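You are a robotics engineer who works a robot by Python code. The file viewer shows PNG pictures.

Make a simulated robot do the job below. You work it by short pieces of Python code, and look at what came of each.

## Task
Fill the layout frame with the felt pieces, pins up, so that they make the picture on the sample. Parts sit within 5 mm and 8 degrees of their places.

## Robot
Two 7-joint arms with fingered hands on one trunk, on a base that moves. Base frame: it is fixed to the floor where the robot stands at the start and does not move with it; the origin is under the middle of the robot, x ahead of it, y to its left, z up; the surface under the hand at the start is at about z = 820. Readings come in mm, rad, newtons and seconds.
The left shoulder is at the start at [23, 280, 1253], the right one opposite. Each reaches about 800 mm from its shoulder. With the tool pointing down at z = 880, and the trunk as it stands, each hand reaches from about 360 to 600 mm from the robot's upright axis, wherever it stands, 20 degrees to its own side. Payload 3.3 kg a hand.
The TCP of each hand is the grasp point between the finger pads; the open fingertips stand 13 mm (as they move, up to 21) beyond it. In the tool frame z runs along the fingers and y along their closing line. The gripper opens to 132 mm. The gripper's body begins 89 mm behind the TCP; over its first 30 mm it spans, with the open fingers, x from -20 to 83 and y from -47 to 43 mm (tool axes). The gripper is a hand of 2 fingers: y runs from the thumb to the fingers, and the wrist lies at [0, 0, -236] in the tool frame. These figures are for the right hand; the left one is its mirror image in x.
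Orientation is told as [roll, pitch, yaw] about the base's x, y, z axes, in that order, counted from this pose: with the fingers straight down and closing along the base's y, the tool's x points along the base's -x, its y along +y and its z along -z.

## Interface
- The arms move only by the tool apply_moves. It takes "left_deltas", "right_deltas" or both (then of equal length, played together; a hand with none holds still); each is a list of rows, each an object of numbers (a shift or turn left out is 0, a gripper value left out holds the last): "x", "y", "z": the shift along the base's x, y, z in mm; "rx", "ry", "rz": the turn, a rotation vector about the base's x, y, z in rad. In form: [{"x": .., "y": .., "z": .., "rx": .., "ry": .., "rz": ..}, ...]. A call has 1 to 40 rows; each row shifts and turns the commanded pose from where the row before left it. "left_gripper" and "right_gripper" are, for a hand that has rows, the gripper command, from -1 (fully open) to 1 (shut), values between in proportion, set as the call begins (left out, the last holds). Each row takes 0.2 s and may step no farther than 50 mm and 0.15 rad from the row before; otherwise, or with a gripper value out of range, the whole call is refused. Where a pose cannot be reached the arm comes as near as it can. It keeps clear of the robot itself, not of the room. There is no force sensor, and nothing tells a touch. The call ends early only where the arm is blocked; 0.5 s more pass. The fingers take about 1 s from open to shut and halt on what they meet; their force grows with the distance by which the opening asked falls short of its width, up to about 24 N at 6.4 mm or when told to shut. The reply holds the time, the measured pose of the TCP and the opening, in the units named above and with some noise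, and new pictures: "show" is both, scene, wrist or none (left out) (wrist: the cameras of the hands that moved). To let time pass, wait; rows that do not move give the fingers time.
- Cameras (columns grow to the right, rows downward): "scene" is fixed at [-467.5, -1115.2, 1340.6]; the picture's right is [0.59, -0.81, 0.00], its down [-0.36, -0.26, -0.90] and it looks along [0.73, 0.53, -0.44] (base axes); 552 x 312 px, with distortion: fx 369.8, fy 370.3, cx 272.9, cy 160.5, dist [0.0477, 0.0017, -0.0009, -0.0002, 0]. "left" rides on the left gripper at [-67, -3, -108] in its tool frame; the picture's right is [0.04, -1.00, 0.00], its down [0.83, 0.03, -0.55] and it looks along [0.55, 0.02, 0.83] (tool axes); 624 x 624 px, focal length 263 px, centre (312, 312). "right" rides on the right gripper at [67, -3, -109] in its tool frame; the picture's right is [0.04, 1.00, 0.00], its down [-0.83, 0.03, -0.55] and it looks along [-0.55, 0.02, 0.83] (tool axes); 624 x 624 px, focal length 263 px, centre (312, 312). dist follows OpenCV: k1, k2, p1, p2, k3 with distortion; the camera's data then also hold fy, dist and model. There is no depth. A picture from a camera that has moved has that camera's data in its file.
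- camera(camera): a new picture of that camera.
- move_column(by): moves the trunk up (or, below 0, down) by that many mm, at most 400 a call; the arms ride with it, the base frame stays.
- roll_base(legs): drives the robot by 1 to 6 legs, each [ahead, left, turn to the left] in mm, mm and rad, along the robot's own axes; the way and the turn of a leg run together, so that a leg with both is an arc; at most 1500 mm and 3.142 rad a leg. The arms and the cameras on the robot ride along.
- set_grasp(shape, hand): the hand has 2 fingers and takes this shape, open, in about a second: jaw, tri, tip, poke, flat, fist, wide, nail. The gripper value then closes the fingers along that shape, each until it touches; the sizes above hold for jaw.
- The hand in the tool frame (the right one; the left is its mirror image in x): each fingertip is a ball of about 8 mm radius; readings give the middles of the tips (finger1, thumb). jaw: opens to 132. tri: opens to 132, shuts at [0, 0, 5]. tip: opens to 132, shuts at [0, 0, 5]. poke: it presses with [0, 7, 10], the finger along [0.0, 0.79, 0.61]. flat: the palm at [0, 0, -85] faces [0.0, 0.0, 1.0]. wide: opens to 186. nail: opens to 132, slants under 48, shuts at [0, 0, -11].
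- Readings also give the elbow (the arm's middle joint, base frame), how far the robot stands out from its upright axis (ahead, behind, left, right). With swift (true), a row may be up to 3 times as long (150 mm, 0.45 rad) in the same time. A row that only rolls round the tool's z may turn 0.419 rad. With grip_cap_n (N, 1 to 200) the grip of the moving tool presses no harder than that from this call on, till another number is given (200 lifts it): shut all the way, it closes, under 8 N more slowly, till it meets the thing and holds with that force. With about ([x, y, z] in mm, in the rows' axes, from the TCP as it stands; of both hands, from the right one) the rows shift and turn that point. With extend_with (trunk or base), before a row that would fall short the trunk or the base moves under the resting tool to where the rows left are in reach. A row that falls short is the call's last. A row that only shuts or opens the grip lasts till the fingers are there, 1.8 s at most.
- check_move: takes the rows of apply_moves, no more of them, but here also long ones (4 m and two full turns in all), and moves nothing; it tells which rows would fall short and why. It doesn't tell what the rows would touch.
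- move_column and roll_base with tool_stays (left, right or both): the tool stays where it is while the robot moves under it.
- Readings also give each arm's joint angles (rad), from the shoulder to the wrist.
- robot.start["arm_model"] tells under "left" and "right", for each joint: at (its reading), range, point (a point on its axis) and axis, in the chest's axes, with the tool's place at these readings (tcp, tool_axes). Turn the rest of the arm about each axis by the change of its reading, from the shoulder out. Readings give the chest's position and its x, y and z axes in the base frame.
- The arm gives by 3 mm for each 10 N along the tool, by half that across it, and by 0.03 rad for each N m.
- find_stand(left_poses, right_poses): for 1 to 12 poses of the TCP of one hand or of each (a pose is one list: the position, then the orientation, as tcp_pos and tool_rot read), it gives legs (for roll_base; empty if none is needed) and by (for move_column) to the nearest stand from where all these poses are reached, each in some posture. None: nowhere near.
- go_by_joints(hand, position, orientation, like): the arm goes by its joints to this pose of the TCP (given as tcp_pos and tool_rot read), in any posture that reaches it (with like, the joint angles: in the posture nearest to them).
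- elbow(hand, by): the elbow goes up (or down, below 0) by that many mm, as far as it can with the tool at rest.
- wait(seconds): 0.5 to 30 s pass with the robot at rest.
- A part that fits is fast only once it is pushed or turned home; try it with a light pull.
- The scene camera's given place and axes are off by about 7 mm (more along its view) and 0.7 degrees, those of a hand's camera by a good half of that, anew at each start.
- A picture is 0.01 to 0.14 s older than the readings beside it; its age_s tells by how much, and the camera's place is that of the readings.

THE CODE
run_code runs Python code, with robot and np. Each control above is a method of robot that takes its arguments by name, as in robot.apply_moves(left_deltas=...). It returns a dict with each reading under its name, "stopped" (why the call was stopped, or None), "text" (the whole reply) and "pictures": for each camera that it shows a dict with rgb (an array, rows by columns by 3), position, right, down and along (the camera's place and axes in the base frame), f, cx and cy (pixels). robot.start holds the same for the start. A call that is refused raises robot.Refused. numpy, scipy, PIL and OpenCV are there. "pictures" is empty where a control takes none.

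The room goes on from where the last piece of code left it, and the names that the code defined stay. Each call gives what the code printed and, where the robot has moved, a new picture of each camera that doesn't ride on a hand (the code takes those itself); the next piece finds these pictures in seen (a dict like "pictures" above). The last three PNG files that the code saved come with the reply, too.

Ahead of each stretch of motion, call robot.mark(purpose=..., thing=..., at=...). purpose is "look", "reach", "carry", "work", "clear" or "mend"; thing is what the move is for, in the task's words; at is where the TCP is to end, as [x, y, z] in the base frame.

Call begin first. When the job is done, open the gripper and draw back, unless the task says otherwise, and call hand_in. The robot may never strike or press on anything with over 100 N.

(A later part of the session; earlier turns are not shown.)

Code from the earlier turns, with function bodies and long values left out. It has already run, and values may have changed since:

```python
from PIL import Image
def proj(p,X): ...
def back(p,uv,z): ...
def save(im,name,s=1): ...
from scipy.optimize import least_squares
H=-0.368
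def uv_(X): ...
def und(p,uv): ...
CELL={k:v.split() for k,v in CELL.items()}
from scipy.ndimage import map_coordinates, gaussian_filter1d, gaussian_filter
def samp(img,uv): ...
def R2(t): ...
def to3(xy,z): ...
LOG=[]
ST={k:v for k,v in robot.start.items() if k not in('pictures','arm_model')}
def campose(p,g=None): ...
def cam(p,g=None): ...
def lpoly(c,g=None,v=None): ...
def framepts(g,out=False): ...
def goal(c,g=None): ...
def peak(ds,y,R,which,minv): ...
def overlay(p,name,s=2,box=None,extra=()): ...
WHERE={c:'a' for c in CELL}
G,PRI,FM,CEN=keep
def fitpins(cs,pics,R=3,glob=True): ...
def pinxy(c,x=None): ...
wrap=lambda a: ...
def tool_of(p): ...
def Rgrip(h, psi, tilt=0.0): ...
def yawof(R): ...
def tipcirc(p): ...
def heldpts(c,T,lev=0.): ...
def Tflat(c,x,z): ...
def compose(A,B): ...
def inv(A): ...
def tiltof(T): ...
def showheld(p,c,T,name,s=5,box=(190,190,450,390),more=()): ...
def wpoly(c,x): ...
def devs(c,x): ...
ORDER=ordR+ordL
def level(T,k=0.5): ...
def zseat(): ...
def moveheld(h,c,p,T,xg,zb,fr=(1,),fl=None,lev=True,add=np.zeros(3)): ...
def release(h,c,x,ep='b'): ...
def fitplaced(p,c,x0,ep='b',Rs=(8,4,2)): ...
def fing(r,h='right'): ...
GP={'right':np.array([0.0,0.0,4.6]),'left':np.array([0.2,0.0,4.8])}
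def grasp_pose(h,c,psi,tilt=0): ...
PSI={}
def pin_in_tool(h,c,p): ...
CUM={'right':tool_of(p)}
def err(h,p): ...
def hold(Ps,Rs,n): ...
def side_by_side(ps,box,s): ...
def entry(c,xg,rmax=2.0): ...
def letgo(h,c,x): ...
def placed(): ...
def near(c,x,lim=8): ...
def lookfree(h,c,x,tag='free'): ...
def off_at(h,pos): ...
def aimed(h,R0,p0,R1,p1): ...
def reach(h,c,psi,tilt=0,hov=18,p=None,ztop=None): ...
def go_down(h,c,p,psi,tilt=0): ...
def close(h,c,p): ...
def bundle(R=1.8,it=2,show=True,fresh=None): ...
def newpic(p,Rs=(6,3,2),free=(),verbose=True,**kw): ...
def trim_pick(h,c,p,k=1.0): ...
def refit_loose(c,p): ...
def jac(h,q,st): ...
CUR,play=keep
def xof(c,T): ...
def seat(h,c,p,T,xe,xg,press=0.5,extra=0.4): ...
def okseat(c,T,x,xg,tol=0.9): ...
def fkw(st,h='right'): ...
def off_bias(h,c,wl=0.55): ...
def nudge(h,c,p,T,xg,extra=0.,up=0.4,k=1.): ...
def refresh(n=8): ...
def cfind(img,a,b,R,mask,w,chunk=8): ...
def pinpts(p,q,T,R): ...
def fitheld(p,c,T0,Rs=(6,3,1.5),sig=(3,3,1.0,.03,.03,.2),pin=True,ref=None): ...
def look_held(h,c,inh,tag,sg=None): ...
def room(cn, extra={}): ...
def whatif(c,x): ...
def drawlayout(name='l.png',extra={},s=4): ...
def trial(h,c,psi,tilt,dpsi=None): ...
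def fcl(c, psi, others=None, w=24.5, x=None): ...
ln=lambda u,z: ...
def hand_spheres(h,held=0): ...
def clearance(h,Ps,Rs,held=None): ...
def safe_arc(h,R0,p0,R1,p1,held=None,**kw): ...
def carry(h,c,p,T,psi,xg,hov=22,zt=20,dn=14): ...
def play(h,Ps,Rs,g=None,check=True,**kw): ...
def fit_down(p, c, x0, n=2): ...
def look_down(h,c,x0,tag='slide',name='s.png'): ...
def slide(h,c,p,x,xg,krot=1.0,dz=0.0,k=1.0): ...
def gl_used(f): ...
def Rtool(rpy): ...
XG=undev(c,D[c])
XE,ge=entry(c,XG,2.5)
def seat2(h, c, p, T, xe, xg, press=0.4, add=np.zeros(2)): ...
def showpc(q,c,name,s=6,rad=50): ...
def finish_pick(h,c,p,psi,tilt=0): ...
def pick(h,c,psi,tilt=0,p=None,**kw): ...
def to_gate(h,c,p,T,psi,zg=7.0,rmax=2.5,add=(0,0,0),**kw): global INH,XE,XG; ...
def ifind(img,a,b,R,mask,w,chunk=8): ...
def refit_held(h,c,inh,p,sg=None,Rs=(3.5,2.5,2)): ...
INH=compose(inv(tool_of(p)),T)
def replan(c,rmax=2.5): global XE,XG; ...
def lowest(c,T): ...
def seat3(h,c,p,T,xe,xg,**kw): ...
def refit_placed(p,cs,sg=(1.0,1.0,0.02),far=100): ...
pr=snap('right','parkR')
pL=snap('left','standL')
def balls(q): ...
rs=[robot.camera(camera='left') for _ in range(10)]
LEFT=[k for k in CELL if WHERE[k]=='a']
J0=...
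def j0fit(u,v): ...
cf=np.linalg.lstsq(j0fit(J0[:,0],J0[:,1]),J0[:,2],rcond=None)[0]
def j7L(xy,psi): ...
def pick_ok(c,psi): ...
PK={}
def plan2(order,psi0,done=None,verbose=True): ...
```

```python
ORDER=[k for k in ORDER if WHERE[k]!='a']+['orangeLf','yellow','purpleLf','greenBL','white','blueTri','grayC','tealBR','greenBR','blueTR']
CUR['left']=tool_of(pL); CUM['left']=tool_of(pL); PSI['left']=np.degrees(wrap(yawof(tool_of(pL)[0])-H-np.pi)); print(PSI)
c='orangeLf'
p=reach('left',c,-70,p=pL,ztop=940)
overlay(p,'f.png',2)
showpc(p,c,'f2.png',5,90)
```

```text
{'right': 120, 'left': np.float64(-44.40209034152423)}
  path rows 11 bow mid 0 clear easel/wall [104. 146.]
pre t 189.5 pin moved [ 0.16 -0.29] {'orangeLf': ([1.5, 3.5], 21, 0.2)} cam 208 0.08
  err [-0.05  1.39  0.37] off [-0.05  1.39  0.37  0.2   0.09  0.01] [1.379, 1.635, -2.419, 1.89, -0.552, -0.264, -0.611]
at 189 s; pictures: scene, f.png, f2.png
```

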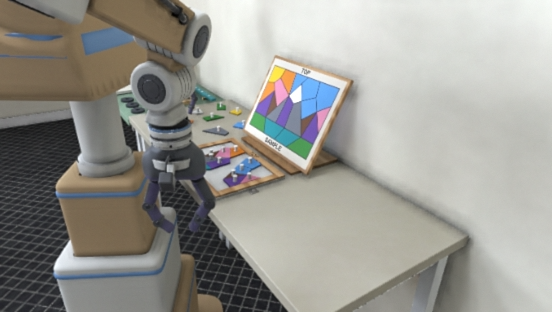

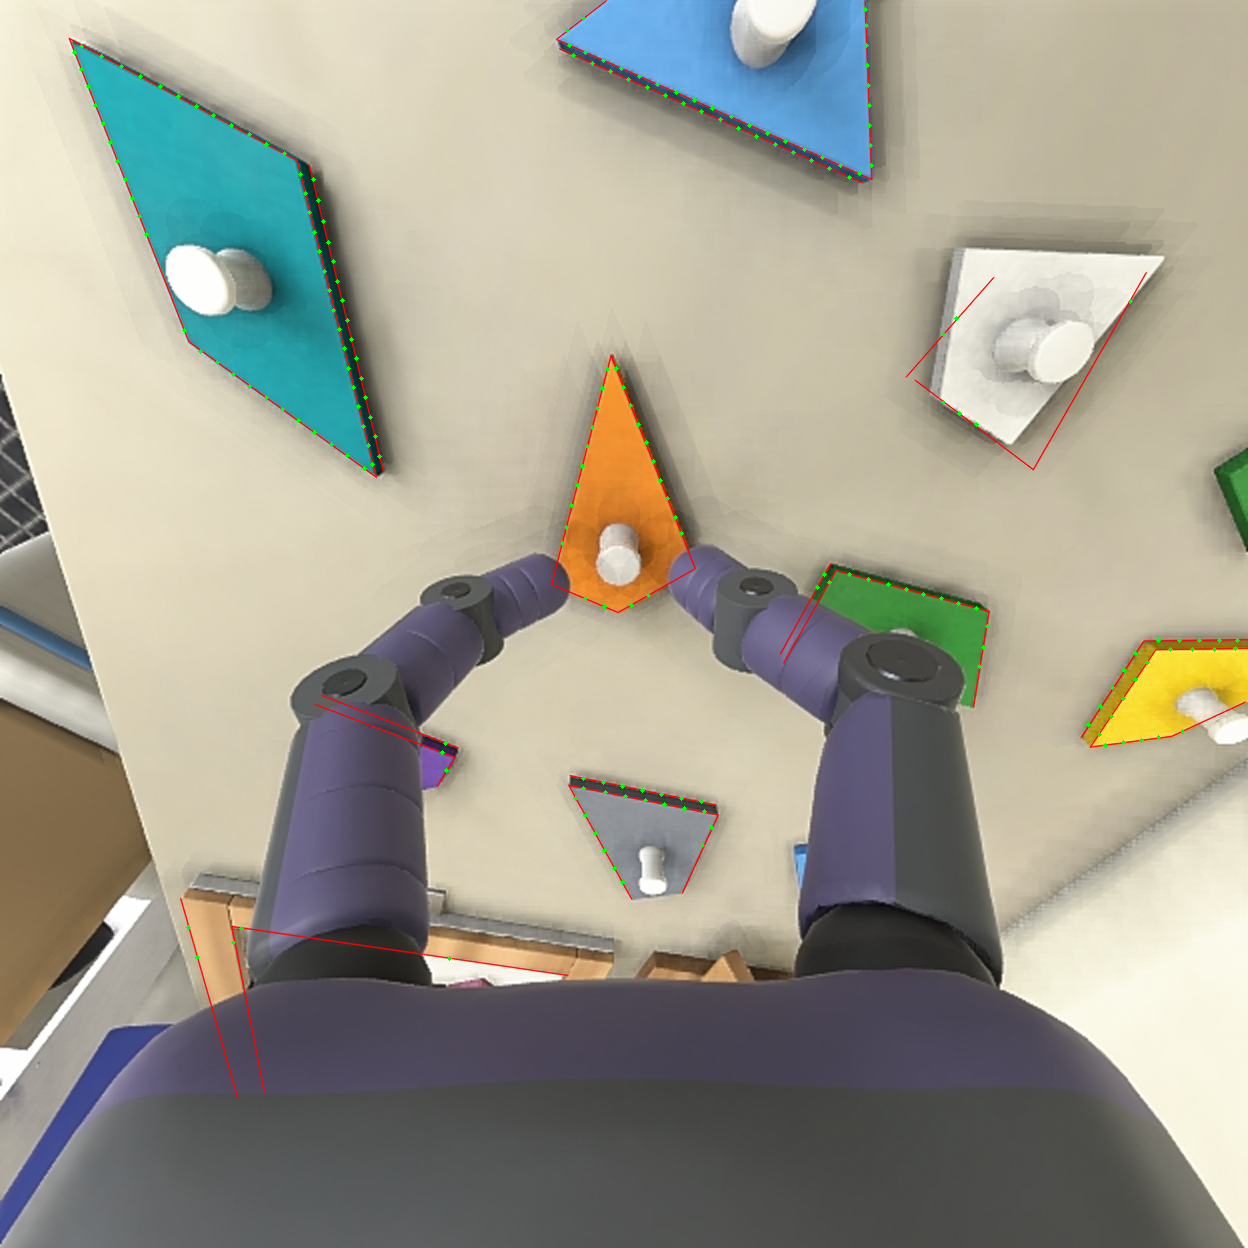

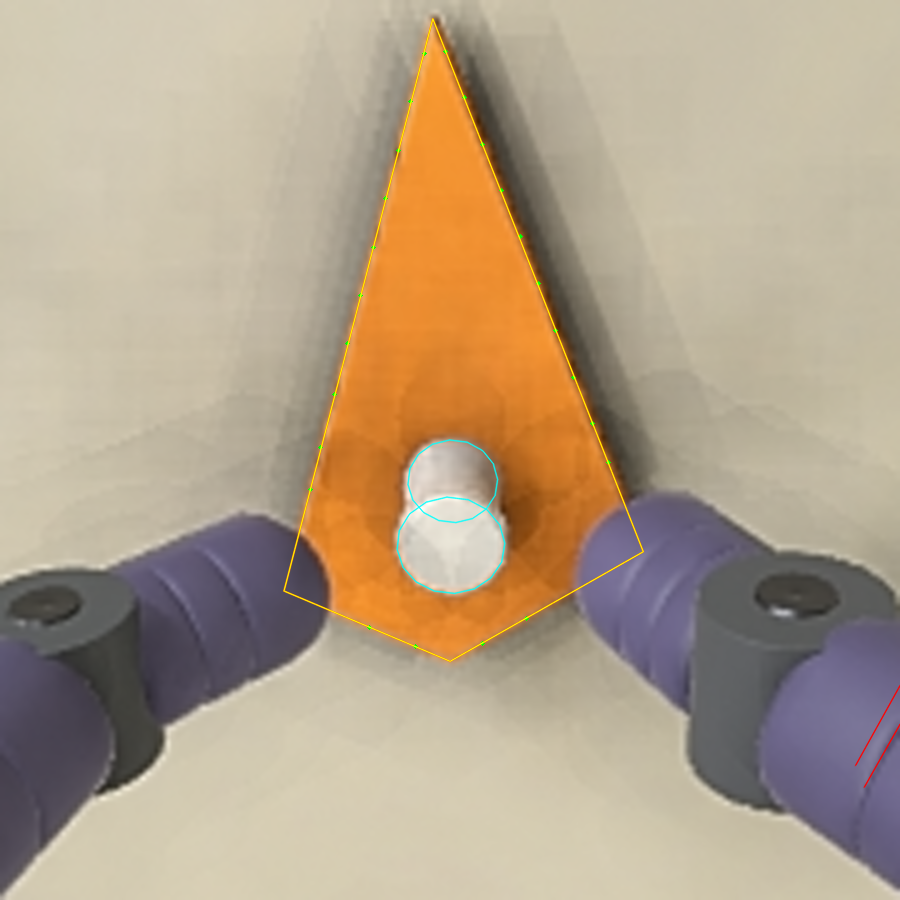

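```python
z=G['z'][0]+G['z'][1]; uvw=(np.array([[962,248],[1164,256],[1012,444],[940,399.]])+.5)/2-.5
Xw=np.array([np.ravel(back(cam(p),u_[None],z))[:2] for u_ in uvw])[::-1]; Lw=lpoly('white'); best=[]
for sft in range(4):
    A_=np.roll(Xw,sft,0); a0,b0=A_-A_.mean(0),Lw-Lw.mean(0); th_=np.arctan2((b0[:,0]*a0[:,1]-b0[:,1]*a0[:,0]).sum(),(a0*b0).sum()); best.append((np.abs(b0@R2(th_).T-a0).max(),np.r_[A_.mean(0)-R2(th_)@Lw.mean(0),th_]))
print([round(b_[0],1) for b_ in best]); G['a_white']=min(best,key=lambda t:t[0])[1]; PRI['a_white']=(G['a_white'].copy(),np.array([2,2,.06]))
X=np.ravel(back(cam(p),(np.array([[1061,351.]])+.5)/2-.5,z+G['ph'][0])); G['pin_white']=R2(-G['a_white'][2])@(X[:2]-G['a_white'][:2])
newpic(p,(2.5,1.5),free=['a_white','a_orangeLf'],verbose=True); print(fitpins(['white','tealBR','orangeLf'],[p],2,False),np.degrees(wrap(goal('white')[2]-G['a_white'][2])))
showpc(p,'white','f.png',6,70)
for k in list(PK):
    if k[0]=='white': PK.pop(k)
print(plan2(ORDER[11:],-70))
```

```text
[np.float64(9.9), np.float64(0.5), np.float64(10.0), np.float64(12.1)]
fit [(107, 238, 0.08)]
{'white': ([-0.2, -1.9], 20, 0.2), 'tealBR': ([-1.9, -0.9], 22, 0.22), 'orangeLf': ([1.5, 3.5], 21, 0.21)} -50.17575864368112
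(np.float64(334.99824594727323), [('orangeLf', -70, 0, -21, 11.7, 1.3), ('yellow', -30, 6, -139, 14.0, -0.9), ('purpleLf', -130, 0, -26, 12.7, 1.3), ('greenBL', -20, 0, -112, 10.9, -0.0), ('white', -60, 0, -110, 8.2, -0.1), ('blueTri', -110, 0, -145, 10.5, -0.8), ('grayC', -160, 0, -71, 14.0, 0.8), ('tealBR', -80, 0, -97, 12.4, 0.5), ('greenBR', -100, 0, -74, 11.8, 1.0), ('blueTR', -120, 0, 27, 12.1, 2.4)])
at 189 s; pictures: f.png
```

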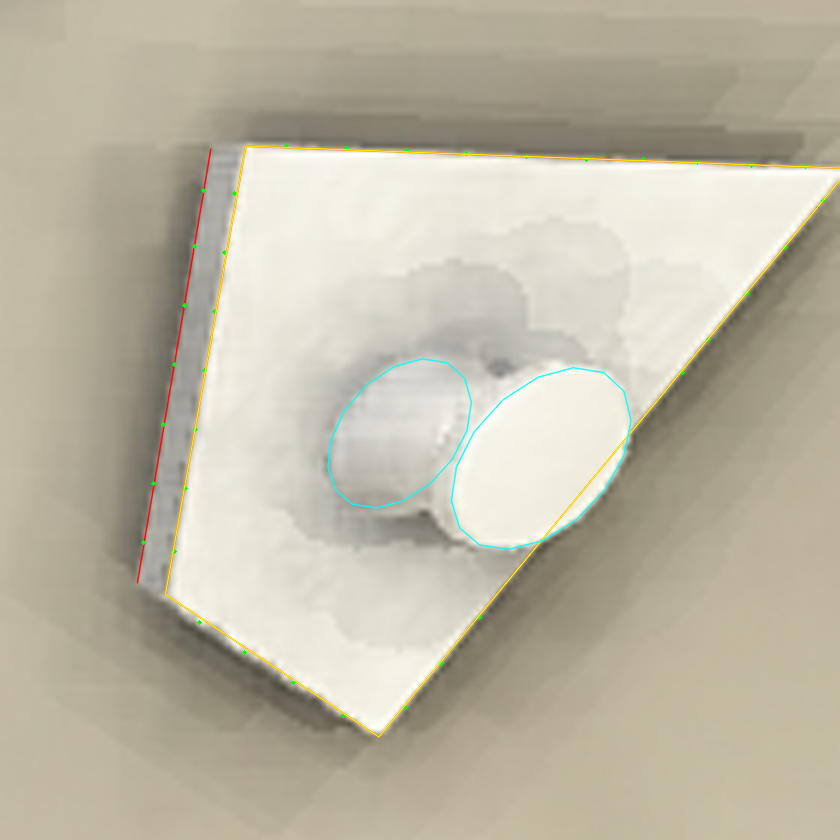

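```python
c='orangeLf'
p,o=go_down('left',c,p,-70); print(ST['left_fingertips'])
q=[q for q in LOG if q['tag']=='down_brownLf'][-1]
a=p['rgb'][240:340,250:375]; b=q['rgb'][240:340,250:375][:,::-1]
save(np.concatenate([a,b],0),'f.png',6)
```

```text
down t 190.7 pin off the grip point [ 0.46 -1.52 -0.02]
  err [-1.44  0.63 -0.12] off [-1.42  1.92  0.14  0.14  0.13  0.04] [1.319, 1.546, -2.473, 1.84, -0.429, -0.253, -0.576]
[[0.2, 21.6, 4.9], [0.3, -21.0, 4.8]]
at 191 s; pictures: scene, f.png
```

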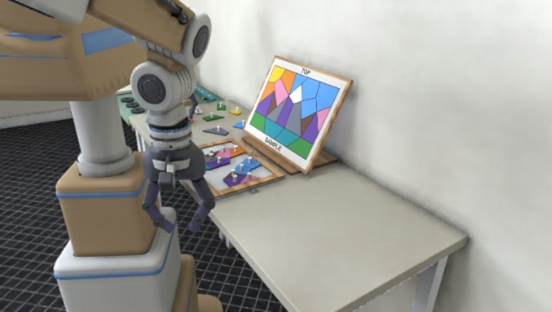

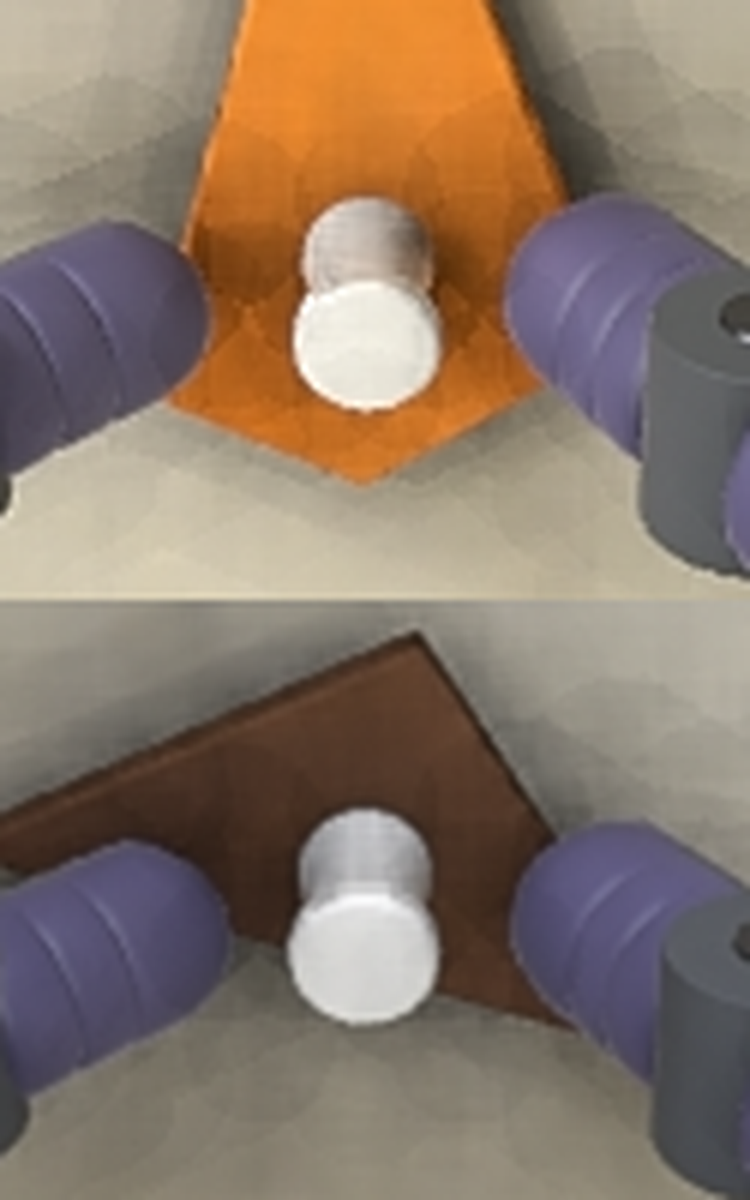

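```python
p,T=close('left',c,p); showheld(p,c,T,'g.png',4,(200,130,440,370))
assert ST['left_width']>4 and np.abs(tiltof(T)).max()<5
p,T,x=to_gate('left',c,p,T,-70+np.degrees(wrap(goal(c)[2]-G['a_'+c][2])),rmax=3.0)
```

```text
t 191.8 w 8.6 [[-0.3, 13.1, 5.1], [0.3, -11.0, 3.6]]
grip: shift [-1.75  0.31  2.35] [-0.3 -1.5 -1.4] in hand [ 0.51 -0.12 15.49] [(0, 12), (1, 2), (2, 3), (3, 12)] 0.09
aim [-0.66 -0.09  0.14] {'rim': 0.92, 'brownLf': 2.55, 'pinkLf': 1.47} entry [-0.08 -0.9   0.14] 1.51
  path rows 12 bow mid 0 clear easel/wall [118. 224.]
hover_orangeLf t 195.3 w 6.6 dev [ 2.65  1.52 -0.15] bottom 20.3..21.1 tilt [0.6 0.1] gaps {'brownLf': 0.93, 'pinkLf': -2.05} | slip [ 0.18 -0.3   0.09] [-0.2  1.4 -0.3] fit 27 0.1 cam 386 0.16
  err [ 1.05 -3.1  -1.49] off [ 0.21 -1.41 -1.25 -0.1   0.11  0.08] [1.206, 0.712, -1.976, 2.032, -1.082, -0.531, 1.422]
  cmd [ -1.26   3.43 -13.61] [0.   0.   0.29]
gate_orangeLf t 196.4 w 6.6 dev [ 0.55 -1.79  0.38] bottom 8.1..9.2 tilt [0.7 0.5] gaps {'rim': 2.05, 'brownLf': 0.63, 'pinkLf': 1.6} | slip [-0.09  0.02  0.08] [-0.1  0.4 -0. ] fit 27 0.1 cam 332 0.18
  err [-0.96 -0.31  1.39] off [-0.75 -1.72  0.14  0.06  0.14  0.35] [1.171, 0.705, -1.983, 1.995, -1.047, -0.55, 1.395]
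  moved {'brownLf': [-0.3, -0.32, 0.47]}
at 196 s; pictures: scene, g.png, h.png
```

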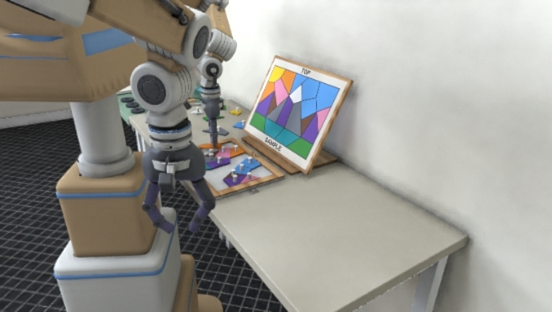

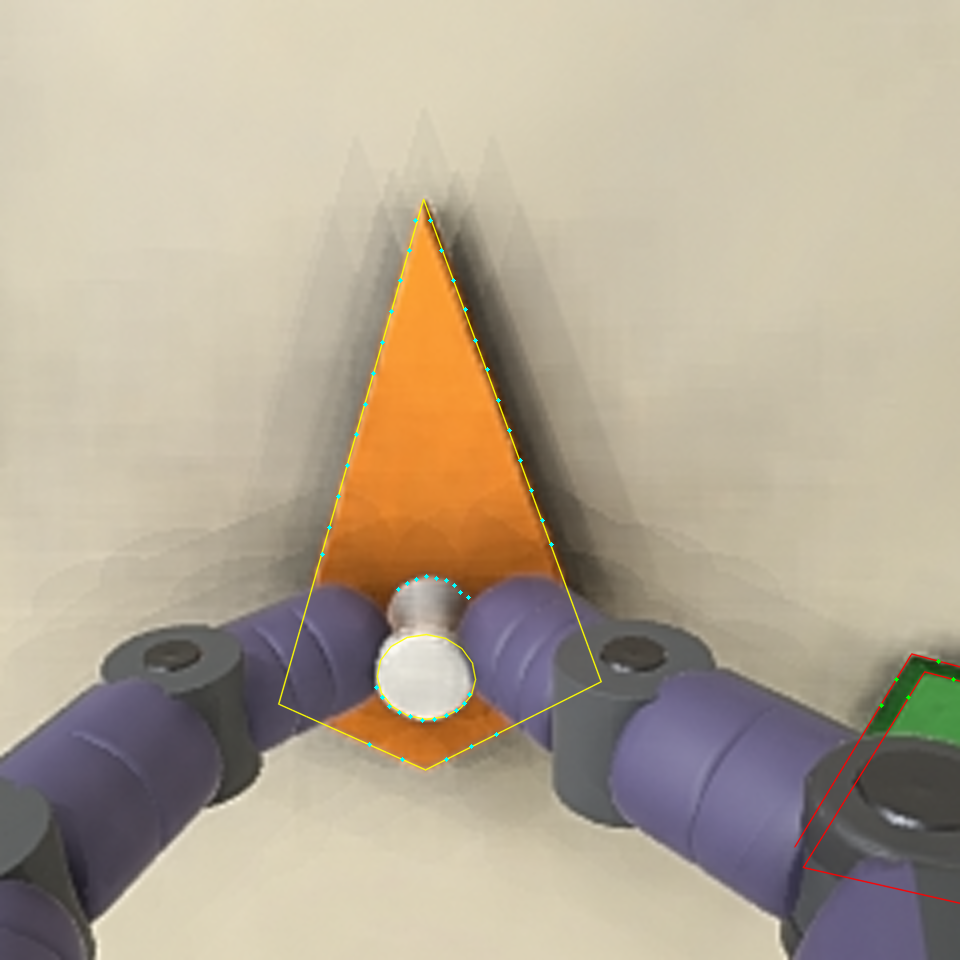

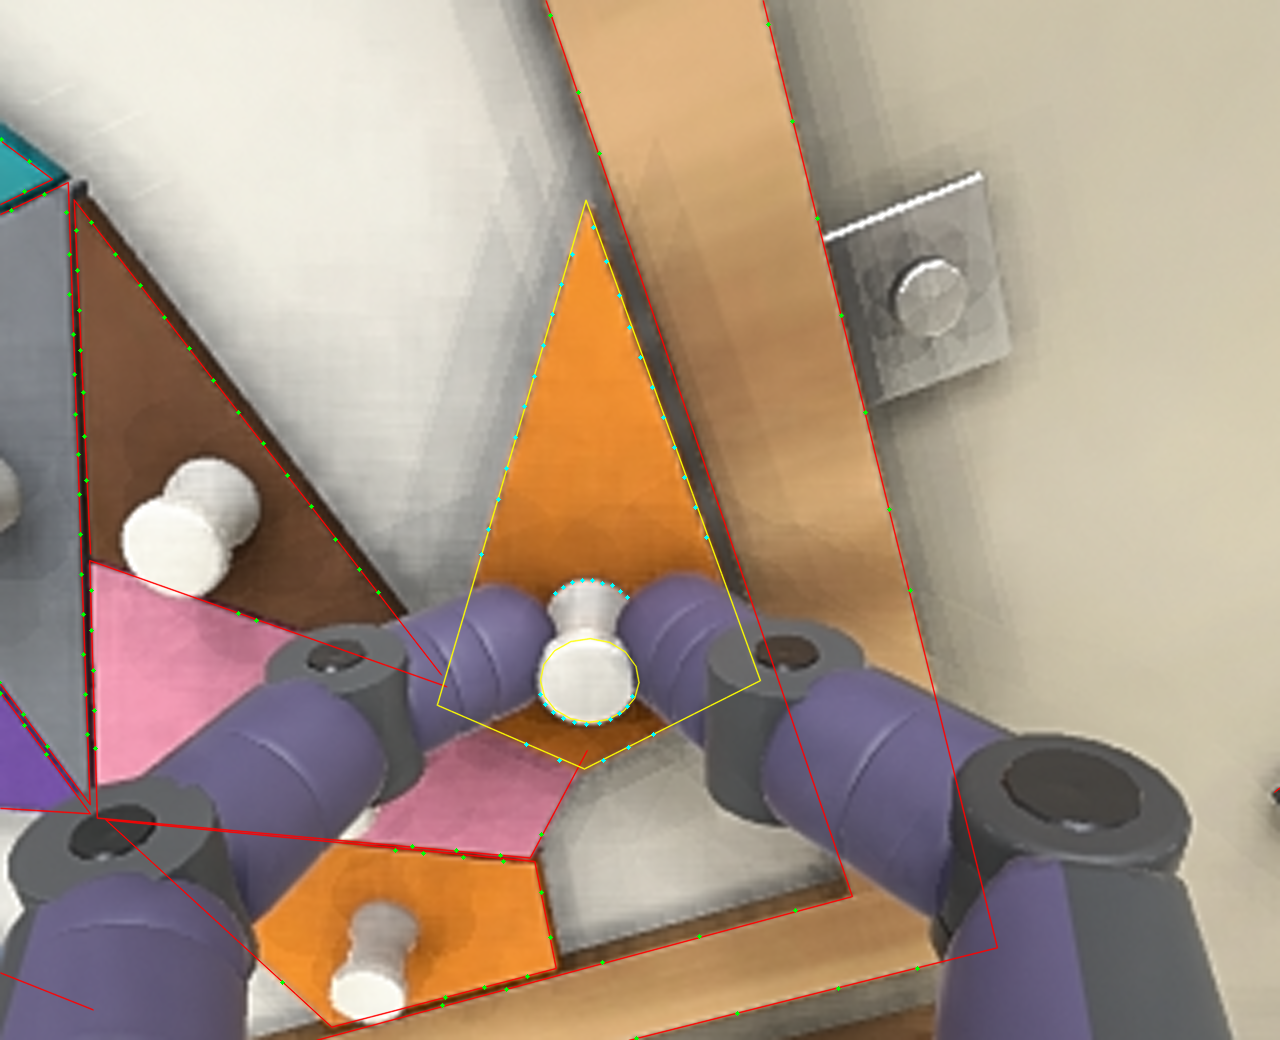

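```python
replan(c,3.0)
p,T,x,flat=seat3('left',c,p,T,XE,XG)
print(whatif(c,x))
```

```text
aim [-0.62 -0.17  0.13] {'rim': 0.97, 'brownLf': 2.35, 'pinkLf': 1.49} entry [-0.18 -0.78  0.13] 1.41 {'orangeLf': 0.97, 'yellow': 0.95, 'purpleLf': 0.8, 'greenBL': 1.27, 'white': 1.26, 'blueTri': 1.19, 'grayC': 0.99, 'tealBR': 0.95, 'greenBR': 0.55, 'blueTR': 1.03}
  cmd [ 1.92  0.5  -8.87]
seat_orangeLf t 197.5 w 6.7 dev [-1.   -0.68 -0.44] bottom 0.2..0.9 tilt [-0.6  0.6] gaps {'rim': 0.3, 'brownLf': 2.07, 'pinkLf': 2.13} | slip [ 0.32 -1.14 -0.32] [-1.4  0.  -0.3] fit 28 0.2 cam 296 0.15
  err [-0.65  1.62  1.25] off [-1.26 -0.42  1.19  0.14  0.18  0.09] [1.15, 0.709, -1.986, 1.965, -1.018, -0.553, 1.344]
  moved {'orangeLf': [-0.52, -0.16, -0.52]}
  down [-0.38 -0.12 -0.58] {'rim': 0.82, 'brownLf': 1.89, 'pinkLf': 1.25}
{'yellow': (0.96, [-0.6, 0.4]), 'purpleLf': (0.68, [-0.2, 0.2]), 'greenBL': (1.24, [-0.2, -0.4]), 'white': (1.26, [-0.8, -0.3]), 'blueTri': (1.19, [-0.7, 0.2]), 'grayC': (0.99, [-0.9, -0.6]), 'tealBR': (0.95, [0.6, -0.4]), 'greenBR': (0.55, [0.2, -1.0]), 'blueTR': (1.03, [0.1, 0.3])}
at 198 s; pictures: scene, s.png
```

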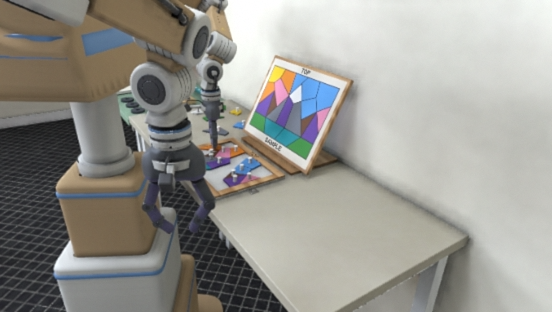

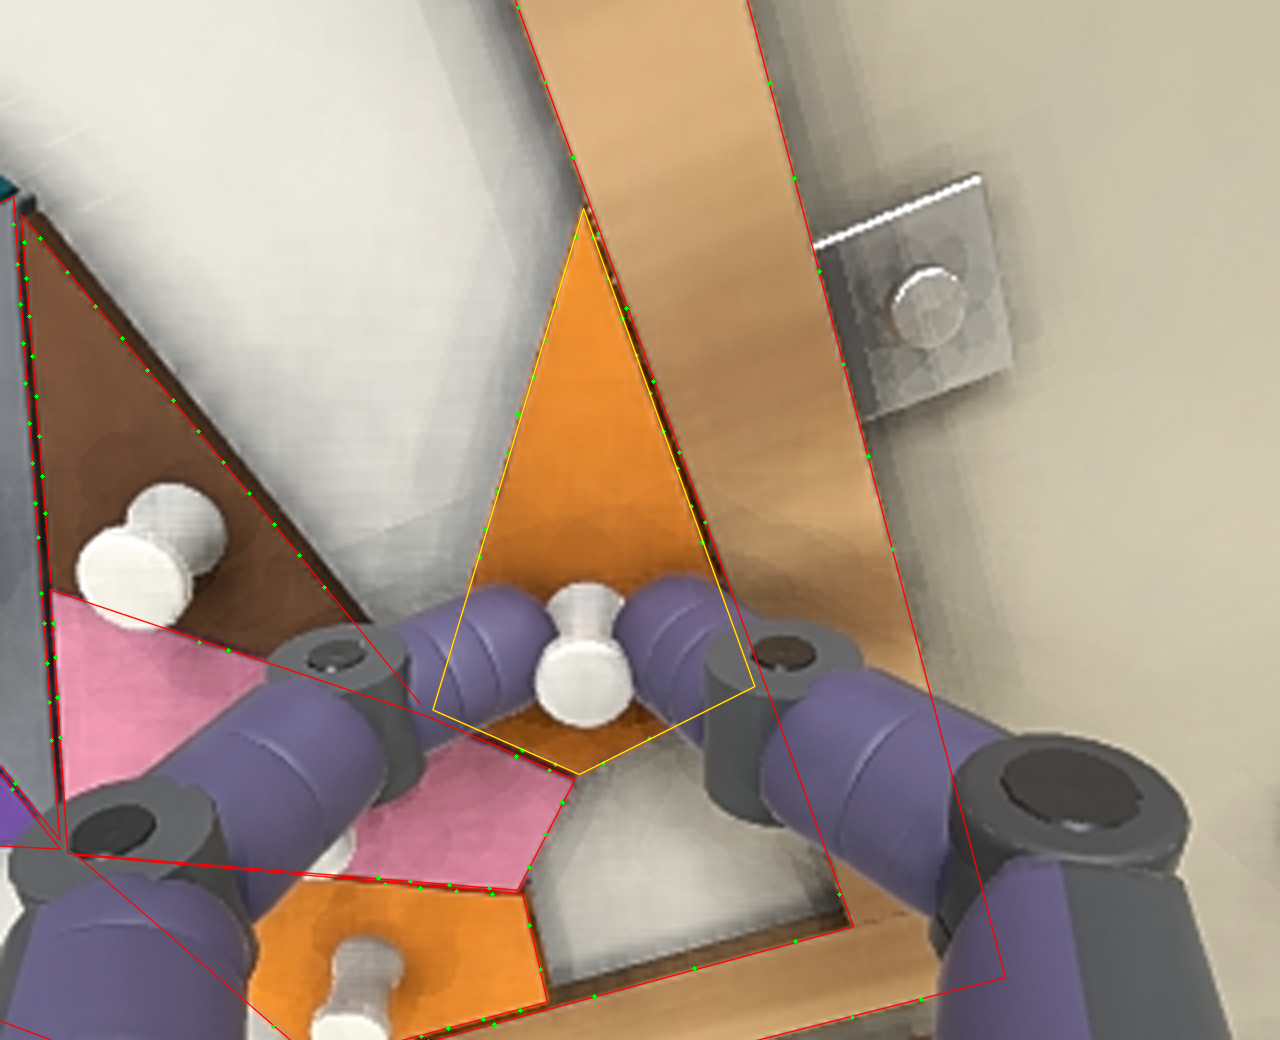

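```python
p,x=letgo('left',c,x)
GP['left']=np.array([0.5,-0.3,4.5])
c='yellow'
print(trial('left',c,-30,7)[::2])
p,T=pick('left',c,-30,tilt=7,p=p)
```

```text
t 198.8 w 29.2 [[0.9, 22.9, 5.7], [-0.3, -21.8, 4.0]]
  moved {'orangeLf': [-0.97, 0.81, -0.06]}
free t 198.8 w 29.2 dev [-1.44  0.39  0.14] [-0.97  0.81 -0.06] gaps {'rim': 0.63, 'brownLf': 3.16, 'pinkLf': 1.16} fit 31 0.17 cam 362 0.14
([[177.0, 32.0], [61.0, 169.0]], 'every row is in reach\nleft fingertips at the last pose, as now bent (base frame): [[359.0, -330.0, 846.0], [372.0, -368.0, 846.0]]')
  path rows 14 bow mid 0 clear easel/wall [67. 30.]
pre t 203.1 pin moved [-0.58  0.13] {'yellow': ([3.2, -2.9], 22, 0.2)} cam 182 0.08
  err [ 0.37 -1.23 -1.35] off [-0.35 -0.01 -1.21 -0.01  0.02  0.13] [1.147, 1.173, -2.019, 0.948, -0.623, 0.312, -0.024]
down t 204.3 pin off the grip point [-0.86 -0.15  0.72]
  err [ 0.27 -0.45  0.73] off [-0.08 -0.47 -0.48 -0.07  0.17  0.1 ] [1.082, 1.129, -2.012, 0.88, -0.574, 0.344, -0.01]
  t 205.6 w 7.5 [[0.7, 12.0, 4.8], [0.8, -11.0, 4.4]]
grip: shift [-0.11 -0.78  0.42] [-0.3 -0.2 -1.6] in hand [-1.13  0.17 17.69] [(3, 12), (4, 10)] 0.06
at 206 s; pictures: scene, g.png
```

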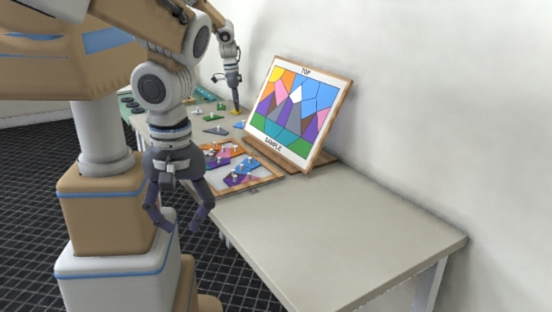

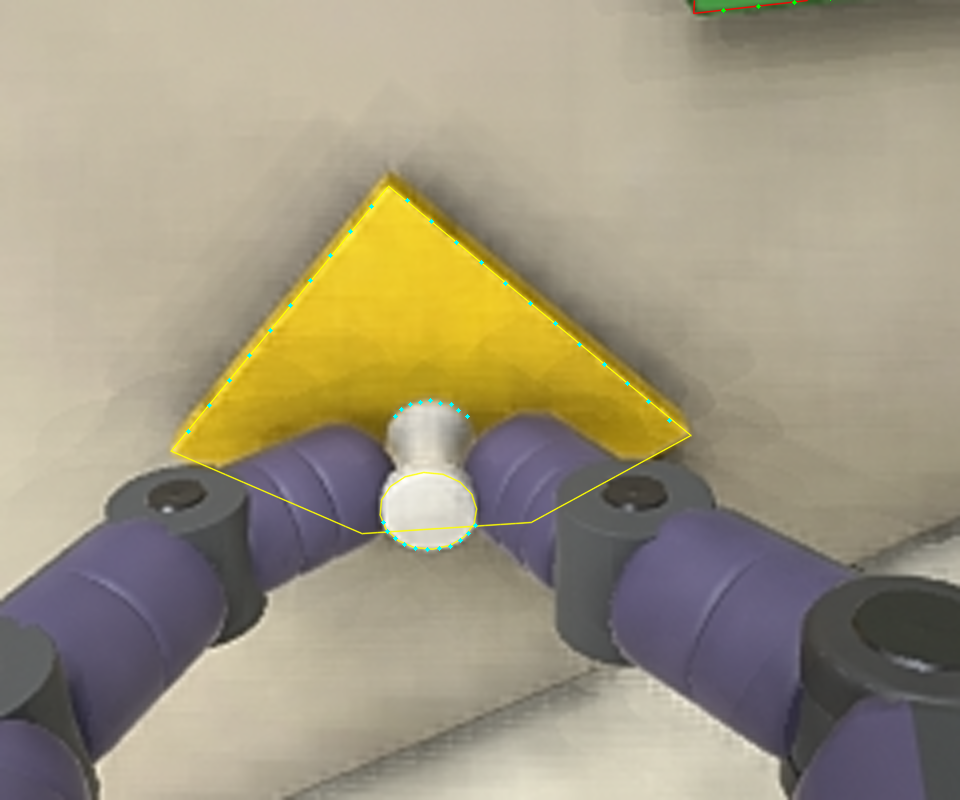

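```python
def tipzoom(p,c,T,name,idx=None,r=11,s=14,extra=()):
    uv=proj(cam(p),heldpts(c,T)); ims=[]
    for i in (idx or range(len(uv))):
        u=uv[i].round().astype(int); overlay(dict(p,obs=[]),'tmp.png',s,(u[0]-r,u[1]-r,u[0]+r,u[1]+r),[(heldpts(c,T),(255,0,255)),(heldpts(c,T,-G['z'][1]),(0,255,255))]+list(extra)); ims.append(np.array(Image.open('tmp.png')))
    save(np.concatenate(ims,1),name)
print(np.round(proj(cam(p),heldpts(c,T))))
tipzoom(p,c,T,'f.png',[0,4,3],r=14)
```

```text
[[242. 282.]
 [290. 303.]
 [332. 300.]
 [372. 278.]
 [297. 216.]]
at 206 s; pictures: tmp.png, f.png
```

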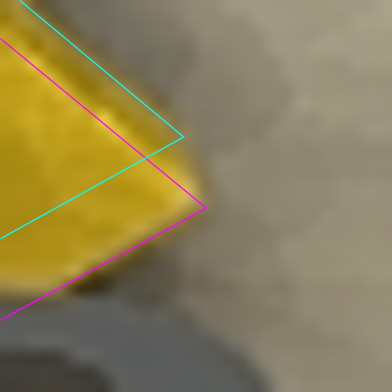

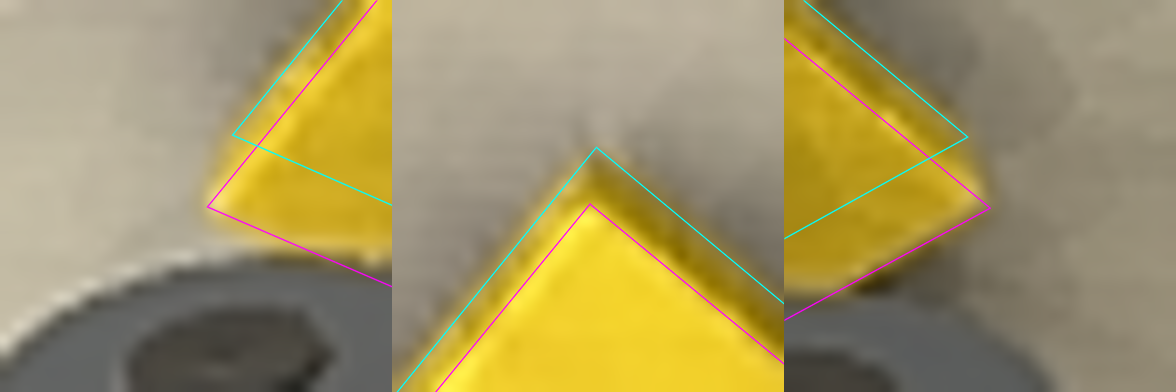

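```python
v_=campose(p)[1]-T[1]; T,info=fitheld(p,c,(T[0],T[1]+v_/v_[2]*0.55),Rs=(2,),sig=(2,2,.05,.01,.01,.1)); p['T']=T; print(np.round(compose(inv(tool_of(p)),T)[1],2),info['med'])
print(room(c))
p,T,x=to_gate('left',c,p,T,-30+np.degrees(wrap(goal(c)[2]-G['a_'+c][2])),zg=6.8)
```

```text
[-1.3   0.14 17.12] 0.08
(array([-0.7 ,  0.73, -0.  ]), {'rim': 0.95, 'orangeLf': 0.95, 'pinkLf': 2.16, 'orangeTop': 1.11})
aim [-0.64  0.79 -0.08] {'rim': 0.85, 'orangeLf': 1.02, 'pinkLf': 2.17, 'orangeTop': 1.07} entry [-0.64  0.79 -0.08] 0.85
  path rows 18 bow mid 20 clear easel/wall [30. 32.]
hover_yellow t 210.0 w 6.8 dev [-2.38 -0.48  0.09] bottom 21.5..22.1 tilt [-0.6  0.1] gaps {'rim': -0.77, 'orangeLf': 0.03, 'pinkLf': 2.48, 'orangeTop': 2.45} | slip [-0.42 -0.44  0.05] [-0.3 -0.5  0.4] fit 21 0.19 cam 184 0.12
  err [-0.11  2.53 -0.26] off [-0.36  0.98 -0.84  0.03  0.07 -0.02] [1.384, 0.777, -2.164, 1.868, -0.812, -0.229, -0.892]
  cmd [  0.56  -2.07 -14.99] [ 0.   -0.   -0.17]
gate_yellow t 211.2 w 6.8 dev [-1.49  1.4  -0.5 ] bottom 7.0..7.7 tilt [-0.6 -0.2] gaps {'rim': -0.09, 'orangeLf': 1.77, 'pinkLf': 3.17, 'orangeTop': 2.04} | slip [ 0.35 -0.01  0.29] [-0.1 -0.3 -0.6] fit 20 0.21 cam 165 0.2
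  err [0.52 0.6  0.26] off [ 0.16  1.59 -0.58  0.07  0.1   0.19] [1.344, 0.756, -2.166, 1.812, -0.78, -0.227, -0.922]
at 211 s; pictures: scene, h.png
```

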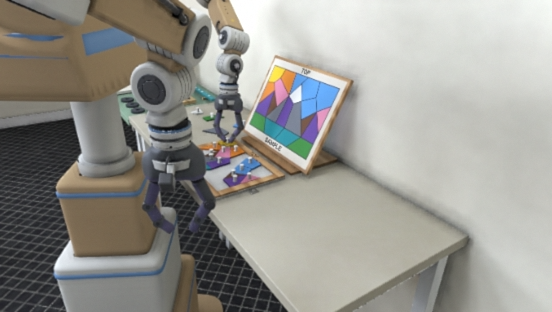

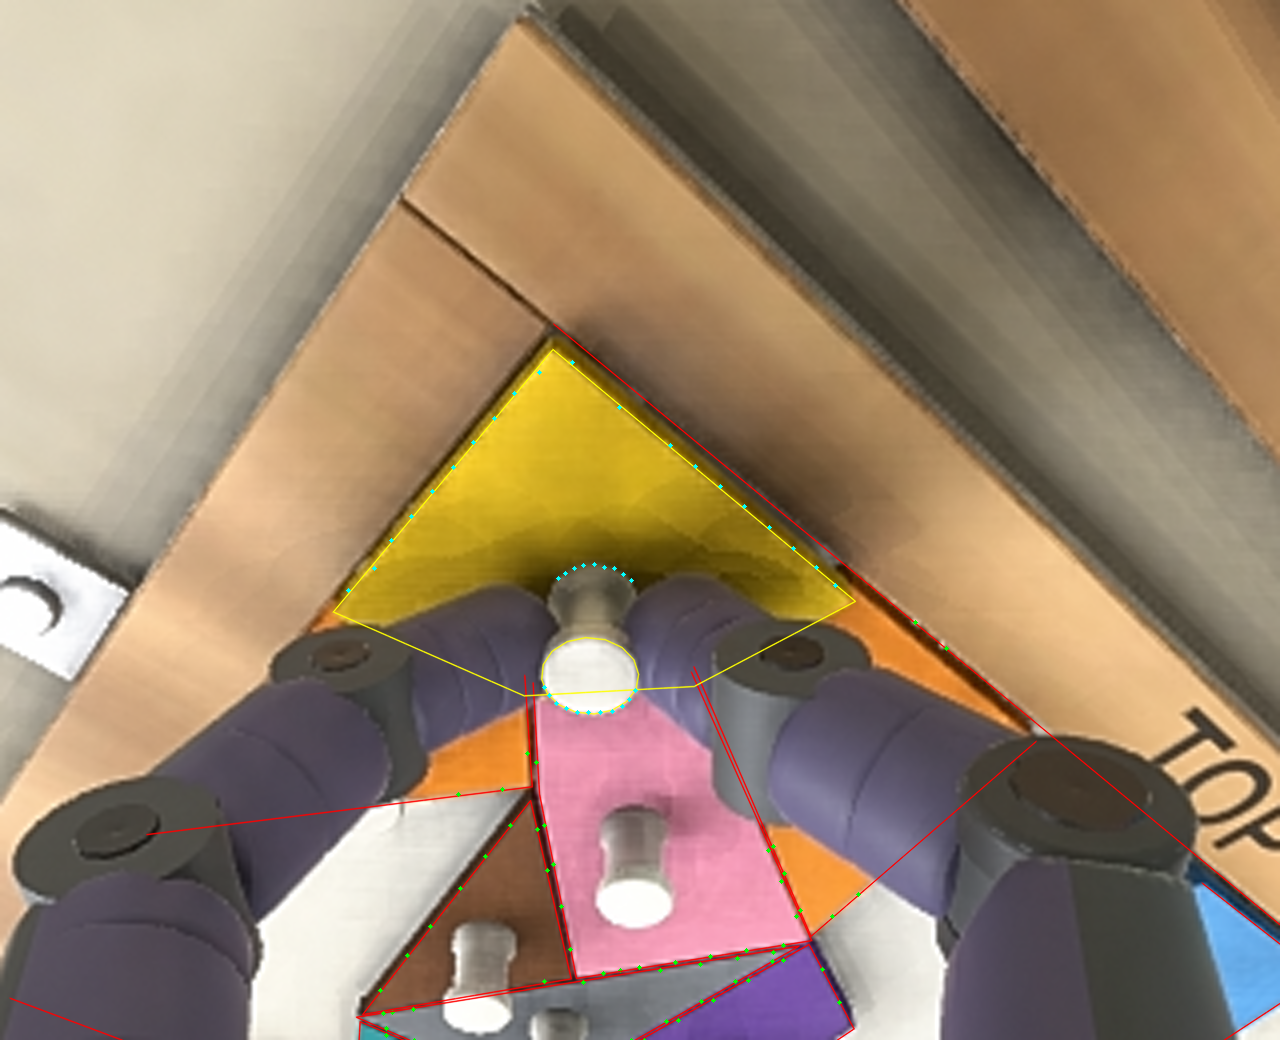

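```python
rimin=to3(framepts(G),G['z'][0]+G['z'][3]); rimout=to3(framepts(G,True),G['z'][0]+G['z'][3])
def showgate(p,c,T,name='h.png',s=7,box=(225,190,395,330)):
    ex=[(heldpts(c,T),(255,0,255)),(heldpts(c,T,-G['z'][1]),(0,255,255)),(rimin,(255,255,255)),(rimout,(255,255,255))]+[(to3(wpoly(k,G['b_'+k]),zseat()),(255,0,0)) for k in placed() if k!=c]
    overlay(dict(p,obs=[]),name,s,box,ex)
showgate(p,c,T,s=6,box=(190,120,420,310))
print([(o[0],o[1],len(o[3])) for o in p['obs'] if o[0][0]!='pc'],sum(len(o[3]) for o in p['obs'] if o[0][0]=='pc'))
```

```text
[(('rim', 'in'), 0, 7), (('rim', 'out'), 0, 7), (('rim', 'in'), 1, 3), (('rim', 'out'), 1, 4), (('rim', 'in'), 2, 6), (('smp',), 0, 13)] 125
at 211 s; pictures: h.png
```

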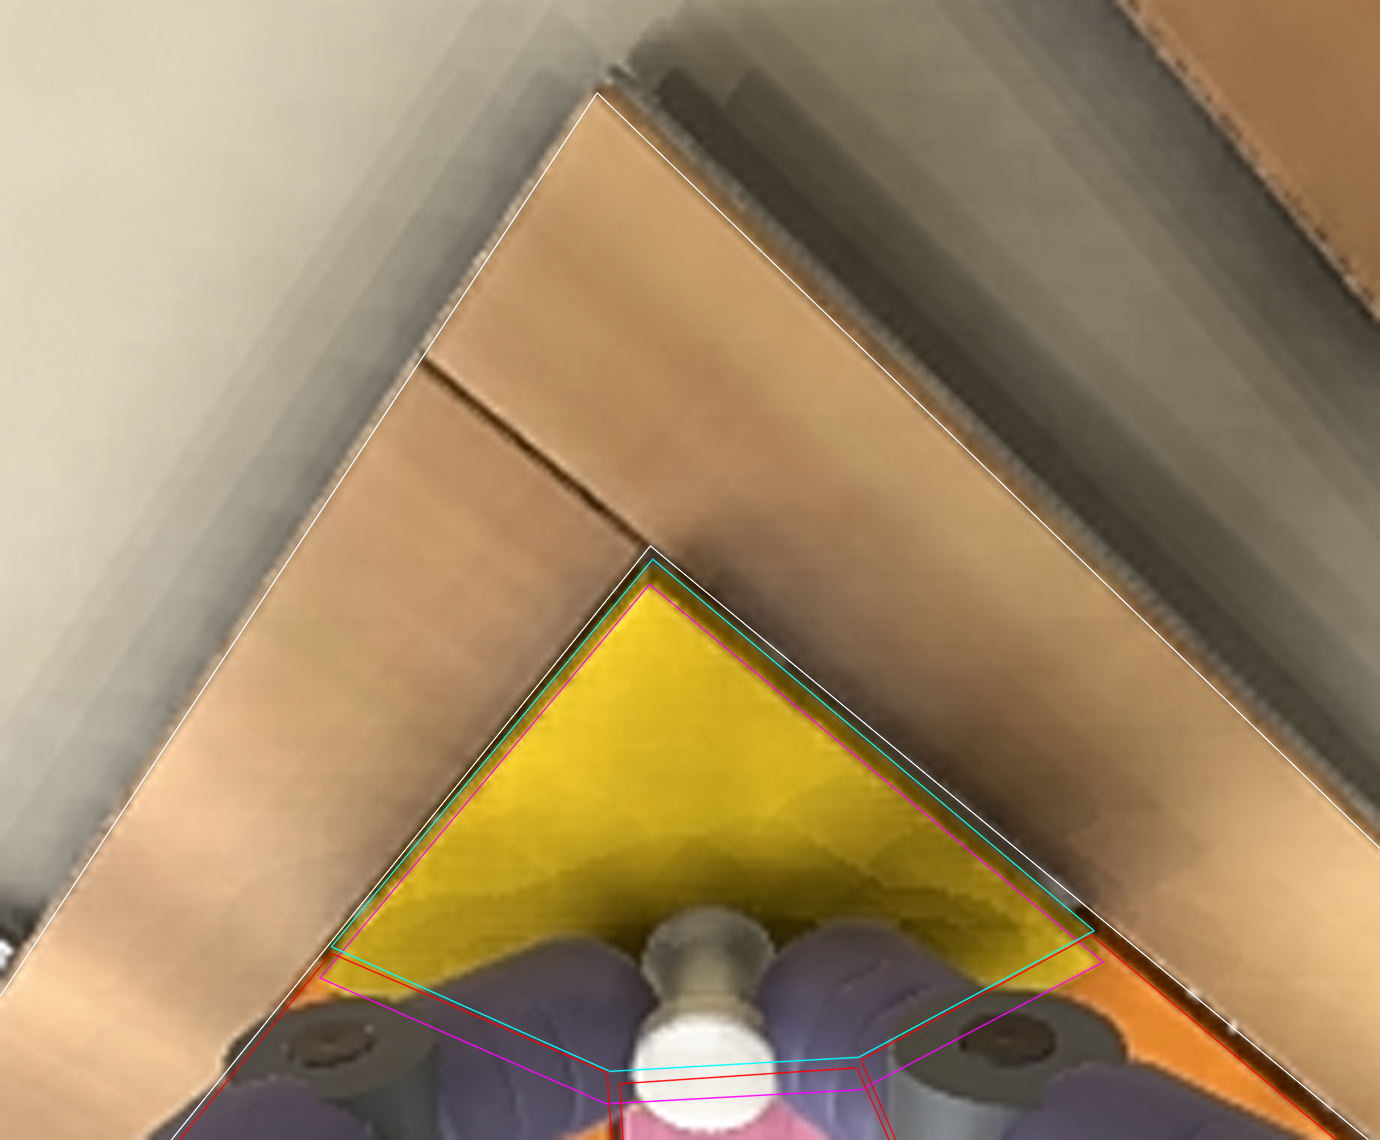

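```python
def trimgate(h,c,p,T,xe,low=5.9,k=1.0,add=np.zeros(2),name='h.png'):
    global INH
    R0,p0=tool_of(p); x=xof(c,T); Tl=level(T,0.); z0=Tl[1][2]-zseat(); xx=x+(xe-x)*k
    R1,p1=compose(Tflat(c,xx,zseat()+z0-(lowest(c,T).min()-low)),inv(compose(inv((R0,p0)),Tl))); p1=p1+np.r_[add,0]
    print('  trim',np.round(p1-p0,2),round(np.degrees(xx[2]-x[2]),2)); play(h,np.array([p0,p1,p1]),[R0,R1,R1])
    p,T,x=look_held(h,c,compose(inv((R0,p0)),T),'gate'); INH=compose(inv(tool_of(p)),T); refit_placed(p,placed()); showgate(p,c,T,name,6,(190,150,420,340)); return p,T,x
p,T,x=trimgate('left',c,p,T,XE)
```

```text
trim [-0.87 -0.6  -1.06] 0.42
gate_yellow t 211.7 w 6.8 dev [-0.49  0.69 -0.56] bottom 5.6..6.5 tilt [-0.8 -0.1] gaps {'rim': 0.76, 'orangeLf': 0.88, 'pinkLf': 1.95, 'orangeTop': 0.89} | slip [0.13 0.03 0.23] [-0.2  0.1 -0. ] fit 22 0.16 cam 160 0.15
  err [-0.27 -0.11 -0.49] off [-0.12  1.48 -1.07  0.09  0.13 -0.26] [1.339, 0.75, -2.166, 1.808, -0.777, -0.229, -0.92]
at 212 s; pictures: scene, h.png
```

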